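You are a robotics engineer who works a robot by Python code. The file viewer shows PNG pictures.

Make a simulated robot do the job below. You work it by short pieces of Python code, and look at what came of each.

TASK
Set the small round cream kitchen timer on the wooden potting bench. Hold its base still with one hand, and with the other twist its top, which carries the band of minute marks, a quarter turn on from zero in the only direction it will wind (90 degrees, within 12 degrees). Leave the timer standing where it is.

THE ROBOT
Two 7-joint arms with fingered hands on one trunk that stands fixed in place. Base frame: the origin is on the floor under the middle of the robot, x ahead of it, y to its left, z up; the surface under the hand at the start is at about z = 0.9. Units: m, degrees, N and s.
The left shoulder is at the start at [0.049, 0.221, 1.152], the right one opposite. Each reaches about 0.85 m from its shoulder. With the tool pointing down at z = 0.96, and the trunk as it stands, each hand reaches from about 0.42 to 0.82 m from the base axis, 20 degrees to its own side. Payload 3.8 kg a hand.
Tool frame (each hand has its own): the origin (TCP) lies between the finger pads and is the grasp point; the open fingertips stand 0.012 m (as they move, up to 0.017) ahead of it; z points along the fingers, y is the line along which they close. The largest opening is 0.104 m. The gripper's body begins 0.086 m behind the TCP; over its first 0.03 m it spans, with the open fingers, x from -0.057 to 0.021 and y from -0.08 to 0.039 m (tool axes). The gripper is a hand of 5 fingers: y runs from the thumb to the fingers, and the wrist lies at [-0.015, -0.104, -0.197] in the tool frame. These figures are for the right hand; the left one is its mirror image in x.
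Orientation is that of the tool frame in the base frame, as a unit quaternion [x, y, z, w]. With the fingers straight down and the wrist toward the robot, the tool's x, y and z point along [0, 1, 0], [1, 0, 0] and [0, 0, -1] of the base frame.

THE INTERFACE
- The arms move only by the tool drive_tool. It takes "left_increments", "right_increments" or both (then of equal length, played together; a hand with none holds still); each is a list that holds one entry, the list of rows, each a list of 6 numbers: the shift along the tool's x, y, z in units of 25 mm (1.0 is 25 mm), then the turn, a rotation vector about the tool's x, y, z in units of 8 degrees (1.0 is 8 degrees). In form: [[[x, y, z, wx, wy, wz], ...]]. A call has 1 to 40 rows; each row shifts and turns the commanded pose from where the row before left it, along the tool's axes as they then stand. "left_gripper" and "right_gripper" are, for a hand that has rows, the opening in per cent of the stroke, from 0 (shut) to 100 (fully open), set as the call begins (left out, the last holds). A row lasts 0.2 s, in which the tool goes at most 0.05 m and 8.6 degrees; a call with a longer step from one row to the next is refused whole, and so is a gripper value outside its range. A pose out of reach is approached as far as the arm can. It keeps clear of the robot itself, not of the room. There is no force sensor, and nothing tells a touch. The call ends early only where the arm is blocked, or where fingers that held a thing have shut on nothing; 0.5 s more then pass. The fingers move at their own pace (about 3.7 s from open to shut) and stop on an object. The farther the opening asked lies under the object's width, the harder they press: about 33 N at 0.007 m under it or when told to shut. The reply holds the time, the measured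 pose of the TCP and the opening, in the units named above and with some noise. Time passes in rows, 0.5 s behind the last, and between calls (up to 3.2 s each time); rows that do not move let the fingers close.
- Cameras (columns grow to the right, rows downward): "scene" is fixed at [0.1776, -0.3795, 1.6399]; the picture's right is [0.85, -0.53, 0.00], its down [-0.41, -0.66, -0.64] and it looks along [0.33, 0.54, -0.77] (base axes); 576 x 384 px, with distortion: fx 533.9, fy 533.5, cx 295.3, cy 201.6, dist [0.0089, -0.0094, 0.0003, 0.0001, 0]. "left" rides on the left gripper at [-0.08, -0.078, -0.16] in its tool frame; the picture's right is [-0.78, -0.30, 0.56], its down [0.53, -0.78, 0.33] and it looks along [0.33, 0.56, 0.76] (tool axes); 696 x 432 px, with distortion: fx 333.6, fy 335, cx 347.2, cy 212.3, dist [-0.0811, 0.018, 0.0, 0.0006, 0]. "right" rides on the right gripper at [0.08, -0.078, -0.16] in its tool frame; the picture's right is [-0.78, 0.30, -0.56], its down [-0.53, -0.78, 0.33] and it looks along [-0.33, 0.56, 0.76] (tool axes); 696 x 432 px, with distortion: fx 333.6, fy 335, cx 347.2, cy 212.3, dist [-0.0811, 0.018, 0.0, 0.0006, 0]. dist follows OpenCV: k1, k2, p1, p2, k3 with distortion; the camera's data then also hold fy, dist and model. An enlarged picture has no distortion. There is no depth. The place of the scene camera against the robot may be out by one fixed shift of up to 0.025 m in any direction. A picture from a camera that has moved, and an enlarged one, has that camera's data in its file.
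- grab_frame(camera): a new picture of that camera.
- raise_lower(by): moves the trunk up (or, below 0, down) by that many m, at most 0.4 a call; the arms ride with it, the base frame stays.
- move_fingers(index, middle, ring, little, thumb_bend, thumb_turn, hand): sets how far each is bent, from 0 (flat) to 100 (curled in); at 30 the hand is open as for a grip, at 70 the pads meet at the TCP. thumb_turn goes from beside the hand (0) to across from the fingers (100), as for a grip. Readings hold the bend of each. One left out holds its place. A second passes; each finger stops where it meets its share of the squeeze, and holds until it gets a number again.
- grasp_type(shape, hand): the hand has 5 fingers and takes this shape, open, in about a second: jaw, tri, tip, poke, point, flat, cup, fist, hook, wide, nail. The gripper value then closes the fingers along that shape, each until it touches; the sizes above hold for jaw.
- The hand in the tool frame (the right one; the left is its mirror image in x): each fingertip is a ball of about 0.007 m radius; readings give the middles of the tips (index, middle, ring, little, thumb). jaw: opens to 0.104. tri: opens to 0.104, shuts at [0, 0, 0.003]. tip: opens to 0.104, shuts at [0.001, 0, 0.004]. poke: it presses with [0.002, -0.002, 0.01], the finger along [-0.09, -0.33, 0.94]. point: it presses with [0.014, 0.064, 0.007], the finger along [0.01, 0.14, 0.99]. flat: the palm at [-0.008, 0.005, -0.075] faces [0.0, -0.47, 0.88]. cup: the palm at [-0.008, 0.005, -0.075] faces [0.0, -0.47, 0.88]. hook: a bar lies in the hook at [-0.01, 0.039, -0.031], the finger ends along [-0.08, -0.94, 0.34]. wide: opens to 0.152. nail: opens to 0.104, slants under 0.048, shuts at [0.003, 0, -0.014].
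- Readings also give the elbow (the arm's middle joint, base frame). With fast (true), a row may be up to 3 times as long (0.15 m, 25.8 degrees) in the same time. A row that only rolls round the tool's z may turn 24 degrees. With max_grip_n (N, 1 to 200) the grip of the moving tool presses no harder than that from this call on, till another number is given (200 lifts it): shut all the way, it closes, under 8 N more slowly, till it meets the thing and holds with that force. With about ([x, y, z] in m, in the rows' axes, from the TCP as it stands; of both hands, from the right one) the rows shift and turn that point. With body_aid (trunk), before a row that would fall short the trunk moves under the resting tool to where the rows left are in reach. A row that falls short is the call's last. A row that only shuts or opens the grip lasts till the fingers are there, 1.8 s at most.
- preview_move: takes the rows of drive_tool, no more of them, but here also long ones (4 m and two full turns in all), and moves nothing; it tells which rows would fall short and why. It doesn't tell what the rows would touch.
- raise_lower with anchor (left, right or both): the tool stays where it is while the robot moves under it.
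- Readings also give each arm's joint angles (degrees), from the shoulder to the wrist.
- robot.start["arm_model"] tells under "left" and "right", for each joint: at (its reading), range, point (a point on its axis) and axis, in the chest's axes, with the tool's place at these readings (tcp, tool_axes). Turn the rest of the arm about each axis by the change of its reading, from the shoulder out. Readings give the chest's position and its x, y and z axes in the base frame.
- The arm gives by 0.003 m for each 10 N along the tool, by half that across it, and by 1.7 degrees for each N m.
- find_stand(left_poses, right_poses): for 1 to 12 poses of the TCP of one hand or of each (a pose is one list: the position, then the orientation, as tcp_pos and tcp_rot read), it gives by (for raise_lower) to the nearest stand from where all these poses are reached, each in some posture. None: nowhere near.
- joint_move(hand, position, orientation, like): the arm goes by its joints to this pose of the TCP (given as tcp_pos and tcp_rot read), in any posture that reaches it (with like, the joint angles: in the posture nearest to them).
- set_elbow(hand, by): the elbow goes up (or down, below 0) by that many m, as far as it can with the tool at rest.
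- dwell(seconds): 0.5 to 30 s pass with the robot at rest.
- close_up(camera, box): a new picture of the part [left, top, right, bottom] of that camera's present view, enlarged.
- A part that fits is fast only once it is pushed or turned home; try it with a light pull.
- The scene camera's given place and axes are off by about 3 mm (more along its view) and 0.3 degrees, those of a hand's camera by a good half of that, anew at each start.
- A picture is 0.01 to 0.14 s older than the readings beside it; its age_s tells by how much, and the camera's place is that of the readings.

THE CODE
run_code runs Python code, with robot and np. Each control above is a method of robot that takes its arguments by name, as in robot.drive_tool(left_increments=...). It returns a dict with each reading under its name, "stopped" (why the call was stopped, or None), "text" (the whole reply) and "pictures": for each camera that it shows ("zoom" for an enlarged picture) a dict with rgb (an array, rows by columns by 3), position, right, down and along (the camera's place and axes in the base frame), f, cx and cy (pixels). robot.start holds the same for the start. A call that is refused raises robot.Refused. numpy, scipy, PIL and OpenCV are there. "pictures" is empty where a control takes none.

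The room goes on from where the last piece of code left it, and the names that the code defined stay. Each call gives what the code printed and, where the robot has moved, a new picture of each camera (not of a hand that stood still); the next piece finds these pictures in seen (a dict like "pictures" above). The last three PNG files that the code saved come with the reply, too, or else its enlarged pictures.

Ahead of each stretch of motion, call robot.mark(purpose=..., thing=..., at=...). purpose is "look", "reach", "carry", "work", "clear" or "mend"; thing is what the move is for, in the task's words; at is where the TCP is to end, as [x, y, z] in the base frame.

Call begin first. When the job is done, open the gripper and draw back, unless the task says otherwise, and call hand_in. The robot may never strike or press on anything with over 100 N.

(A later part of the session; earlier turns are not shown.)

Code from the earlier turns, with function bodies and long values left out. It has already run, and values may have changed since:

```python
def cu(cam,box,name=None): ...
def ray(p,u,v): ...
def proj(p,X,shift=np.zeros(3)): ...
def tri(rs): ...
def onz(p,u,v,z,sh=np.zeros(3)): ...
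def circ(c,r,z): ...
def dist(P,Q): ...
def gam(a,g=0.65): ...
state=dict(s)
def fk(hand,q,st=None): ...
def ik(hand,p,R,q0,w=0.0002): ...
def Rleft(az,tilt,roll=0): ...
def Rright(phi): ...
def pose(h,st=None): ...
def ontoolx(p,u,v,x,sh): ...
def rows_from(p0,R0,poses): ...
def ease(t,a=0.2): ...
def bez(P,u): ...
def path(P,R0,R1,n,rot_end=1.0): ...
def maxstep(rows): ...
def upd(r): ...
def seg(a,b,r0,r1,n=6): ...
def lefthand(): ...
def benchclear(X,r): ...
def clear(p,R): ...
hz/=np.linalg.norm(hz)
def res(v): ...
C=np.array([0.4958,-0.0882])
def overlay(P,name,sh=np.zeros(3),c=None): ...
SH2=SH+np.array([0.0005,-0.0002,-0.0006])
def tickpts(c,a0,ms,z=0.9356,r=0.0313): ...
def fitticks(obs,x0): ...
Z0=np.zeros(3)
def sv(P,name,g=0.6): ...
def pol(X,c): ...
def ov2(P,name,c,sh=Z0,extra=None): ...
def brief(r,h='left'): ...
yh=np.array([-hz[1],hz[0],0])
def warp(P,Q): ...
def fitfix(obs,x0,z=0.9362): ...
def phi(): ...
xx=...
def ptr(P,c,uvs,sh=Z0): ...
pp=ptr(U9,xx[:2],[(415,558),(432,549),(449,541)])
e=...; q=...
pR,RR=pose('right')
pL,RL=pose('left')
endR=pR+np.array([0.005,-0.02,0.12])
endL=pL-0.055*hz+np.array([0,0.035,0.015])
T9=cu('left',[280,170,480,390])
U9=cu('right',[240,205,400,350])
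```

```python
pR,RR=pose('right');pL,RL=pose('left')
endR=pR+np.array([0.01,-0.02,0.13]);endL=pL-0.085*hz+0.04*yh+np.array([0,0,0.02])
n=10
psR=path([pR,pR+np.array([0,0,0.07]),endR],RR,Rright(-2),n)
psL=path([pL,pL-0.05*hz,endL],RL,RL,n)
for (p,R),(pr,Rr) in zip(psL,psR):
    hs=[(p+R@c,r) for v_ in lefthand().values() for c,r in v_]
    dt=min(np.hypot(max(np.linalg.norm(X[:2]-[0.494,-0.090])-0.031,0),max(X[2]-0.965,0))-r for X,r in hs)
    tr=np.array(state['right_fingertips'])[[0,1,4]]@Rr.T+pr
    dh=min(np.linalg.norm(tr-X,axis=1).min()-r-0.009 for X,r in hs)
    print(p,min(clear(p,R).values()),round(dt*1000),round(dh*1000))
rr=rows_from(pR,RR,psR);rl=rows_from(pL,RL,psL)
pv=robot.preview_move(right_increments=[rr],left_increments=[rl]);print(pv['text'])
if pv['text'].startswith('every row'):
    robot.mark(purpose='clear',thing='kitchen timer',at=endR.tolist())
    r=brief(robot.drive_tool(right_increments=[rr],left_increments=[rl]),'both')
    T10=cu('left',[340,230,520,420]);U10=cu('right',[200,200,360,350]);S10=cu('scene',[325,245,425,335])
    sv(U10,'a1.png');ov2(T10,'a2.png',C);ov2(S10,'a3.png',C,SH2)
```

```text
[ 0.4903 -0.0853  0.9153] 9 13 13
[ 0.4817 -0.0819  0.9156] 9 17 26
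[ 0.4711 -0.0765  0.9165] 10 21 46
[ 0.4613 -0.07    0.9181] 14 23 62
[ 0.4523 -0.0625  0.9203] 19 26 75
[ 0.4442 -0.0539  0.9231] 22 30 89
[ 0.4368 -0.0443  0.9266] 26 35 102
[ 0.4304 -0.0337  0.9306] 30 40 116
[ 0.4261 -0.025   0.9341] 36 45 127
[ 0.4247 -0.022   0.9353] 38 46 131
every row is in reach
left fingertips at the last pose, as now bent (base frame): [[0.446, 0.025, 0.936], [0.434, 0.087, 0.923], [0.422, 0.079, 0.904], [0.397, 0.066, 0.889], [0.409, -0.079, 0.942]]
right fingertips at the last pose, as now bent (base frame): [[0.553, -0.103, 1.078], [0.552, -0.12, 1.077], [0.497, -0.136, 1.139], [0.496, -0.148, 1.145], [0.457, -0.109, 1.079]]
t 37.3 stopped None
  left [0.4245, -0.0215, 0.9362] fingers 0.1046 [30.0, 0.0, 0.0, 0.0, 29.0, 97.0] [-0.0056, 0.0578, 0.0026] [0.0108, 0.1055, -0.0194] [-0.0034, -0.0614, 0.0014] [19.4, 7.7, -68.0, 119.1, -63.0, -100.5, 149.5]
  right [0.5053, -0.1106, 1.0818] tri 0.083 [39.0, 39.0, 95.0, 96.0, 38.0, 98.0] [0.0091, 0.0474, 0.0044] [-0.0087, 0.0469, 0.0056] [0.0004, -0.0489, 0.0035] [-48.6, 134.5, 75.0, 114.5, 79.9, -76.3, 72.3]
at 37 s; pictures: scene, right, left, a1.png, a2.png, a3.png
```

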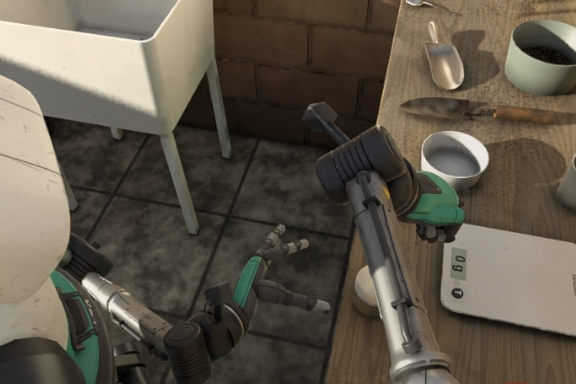

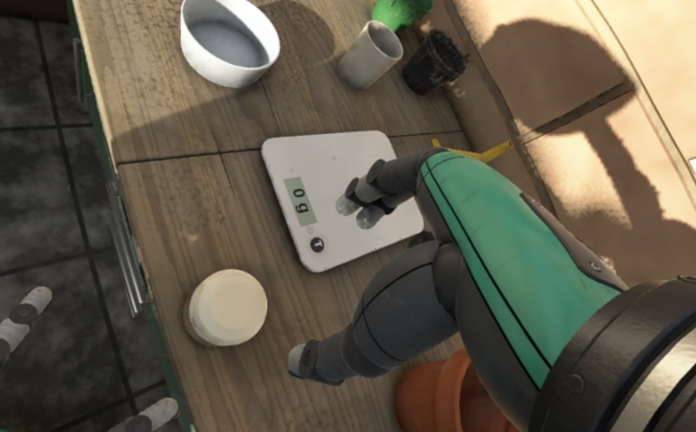

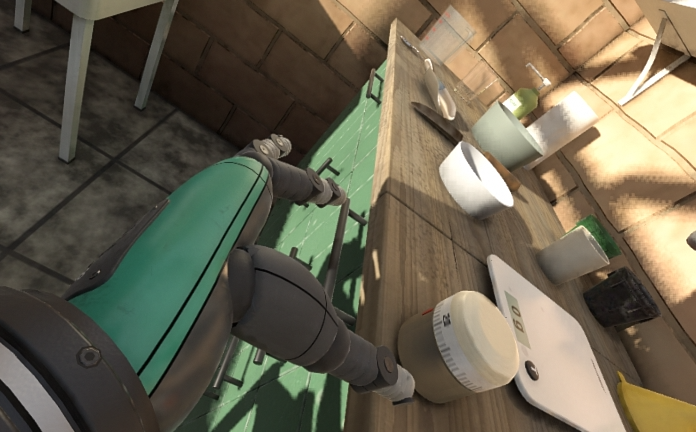

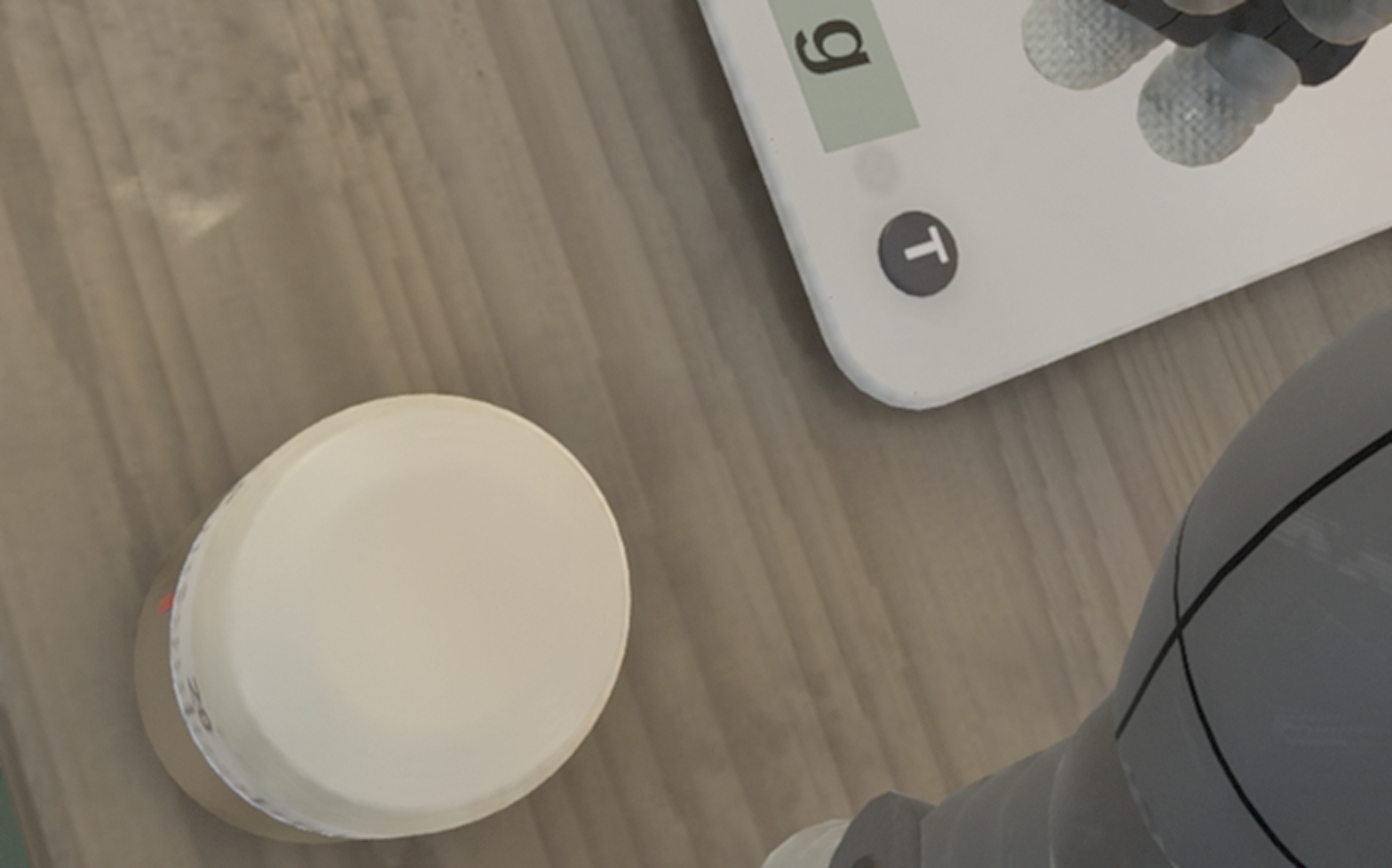

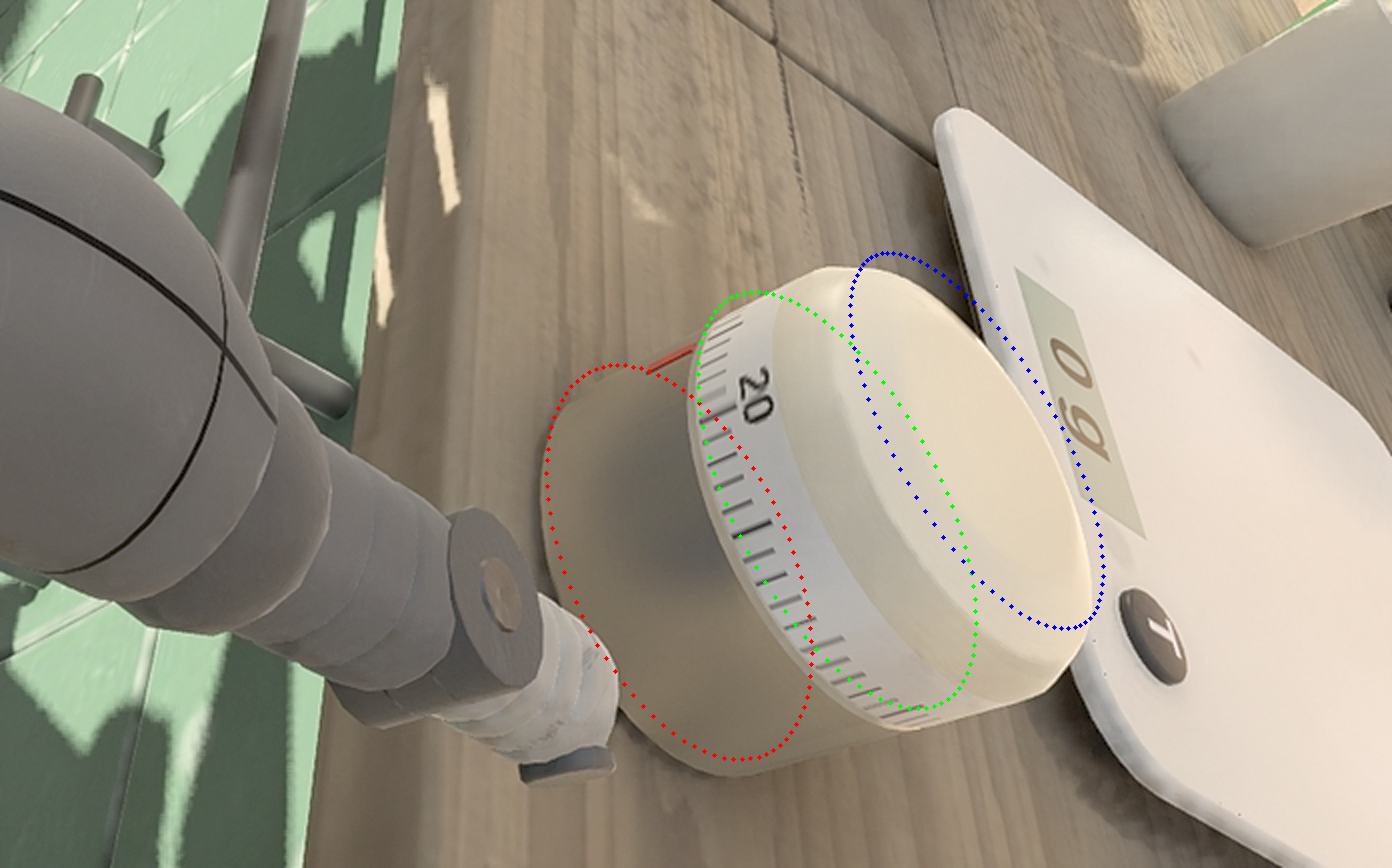

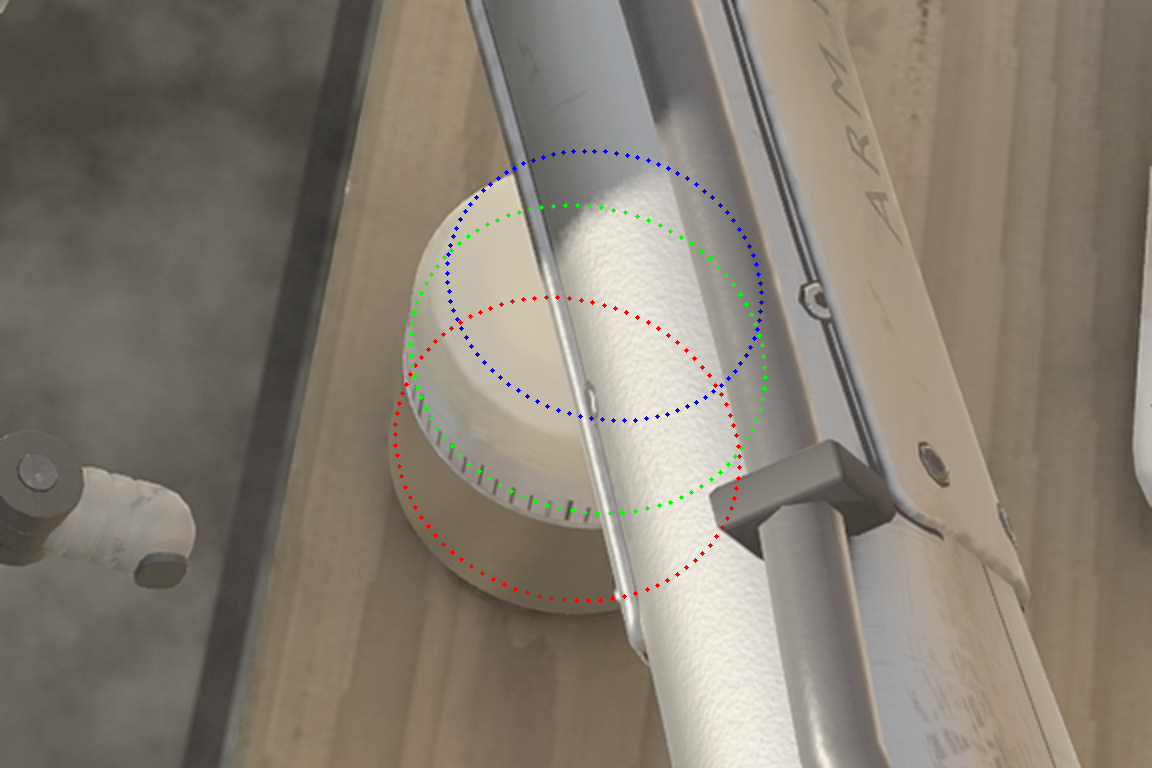

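```python
xf,e=fitticks([(T10,Z0,{20:(701,419),25:(738,536),30:(813,653),35:(883,717)}),(S10,SH2,{30:(480,484),35:(569,520)})],[*C,20,0.936]);print(xf,e,'shift',np.linalg.norm(xf[:2]-C))
print([q[1]-xf[2] for q in ptr(T10,xf[:2],[(672,361),(690,351)])])
sv(cu('left',[405,285,485,345]),'a1.png')
```

```text
[ 0.4933 -0.0893 19.05    0.9356] 2.9644474206434097 shift 0.0027546927506368678
[np.float64(94.64997838089636), np.float64(94.14997838089636)]
at 37 s; pictures: a1.png
```

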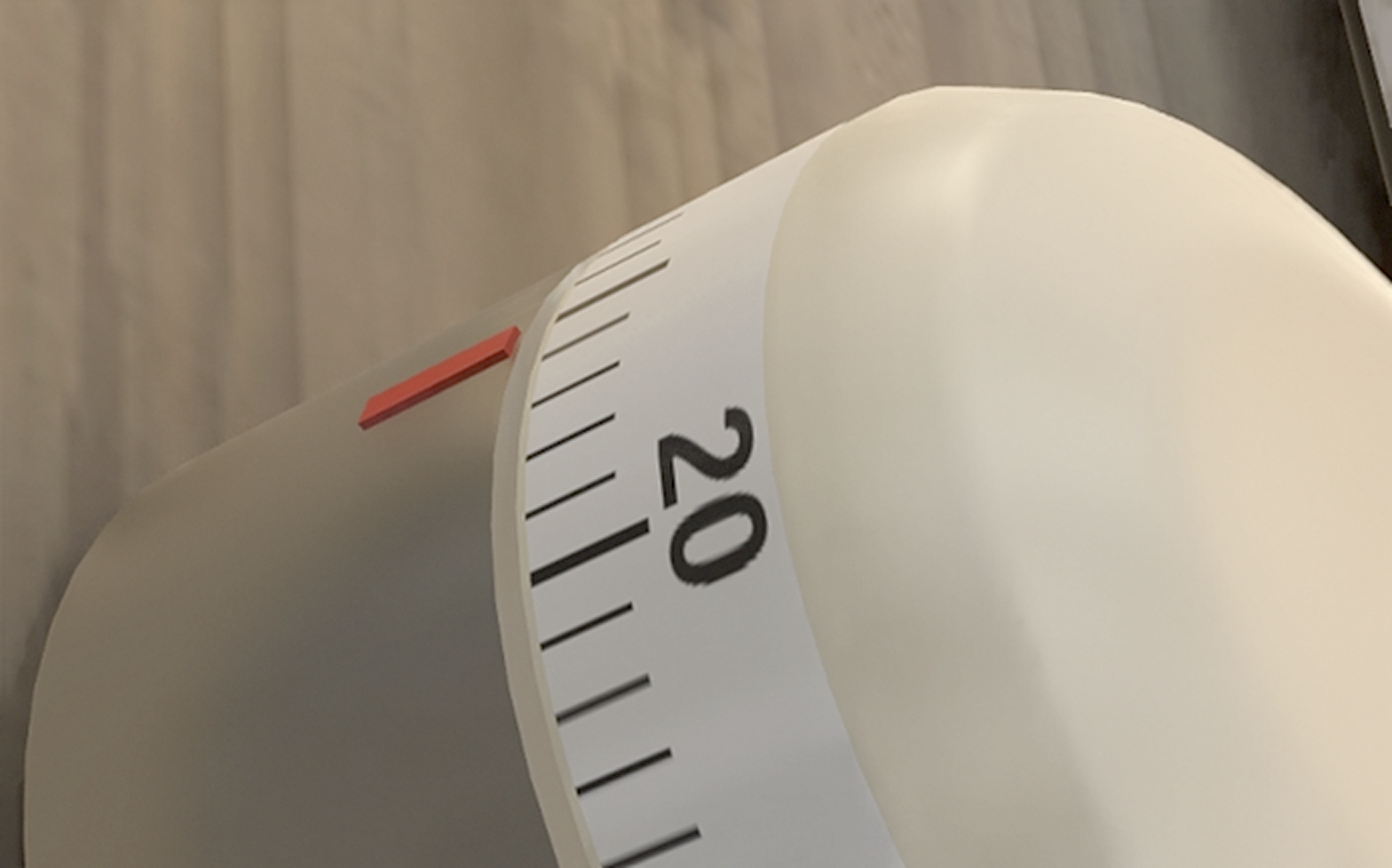

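Request:
hand_in()

```text
Handed in.
```

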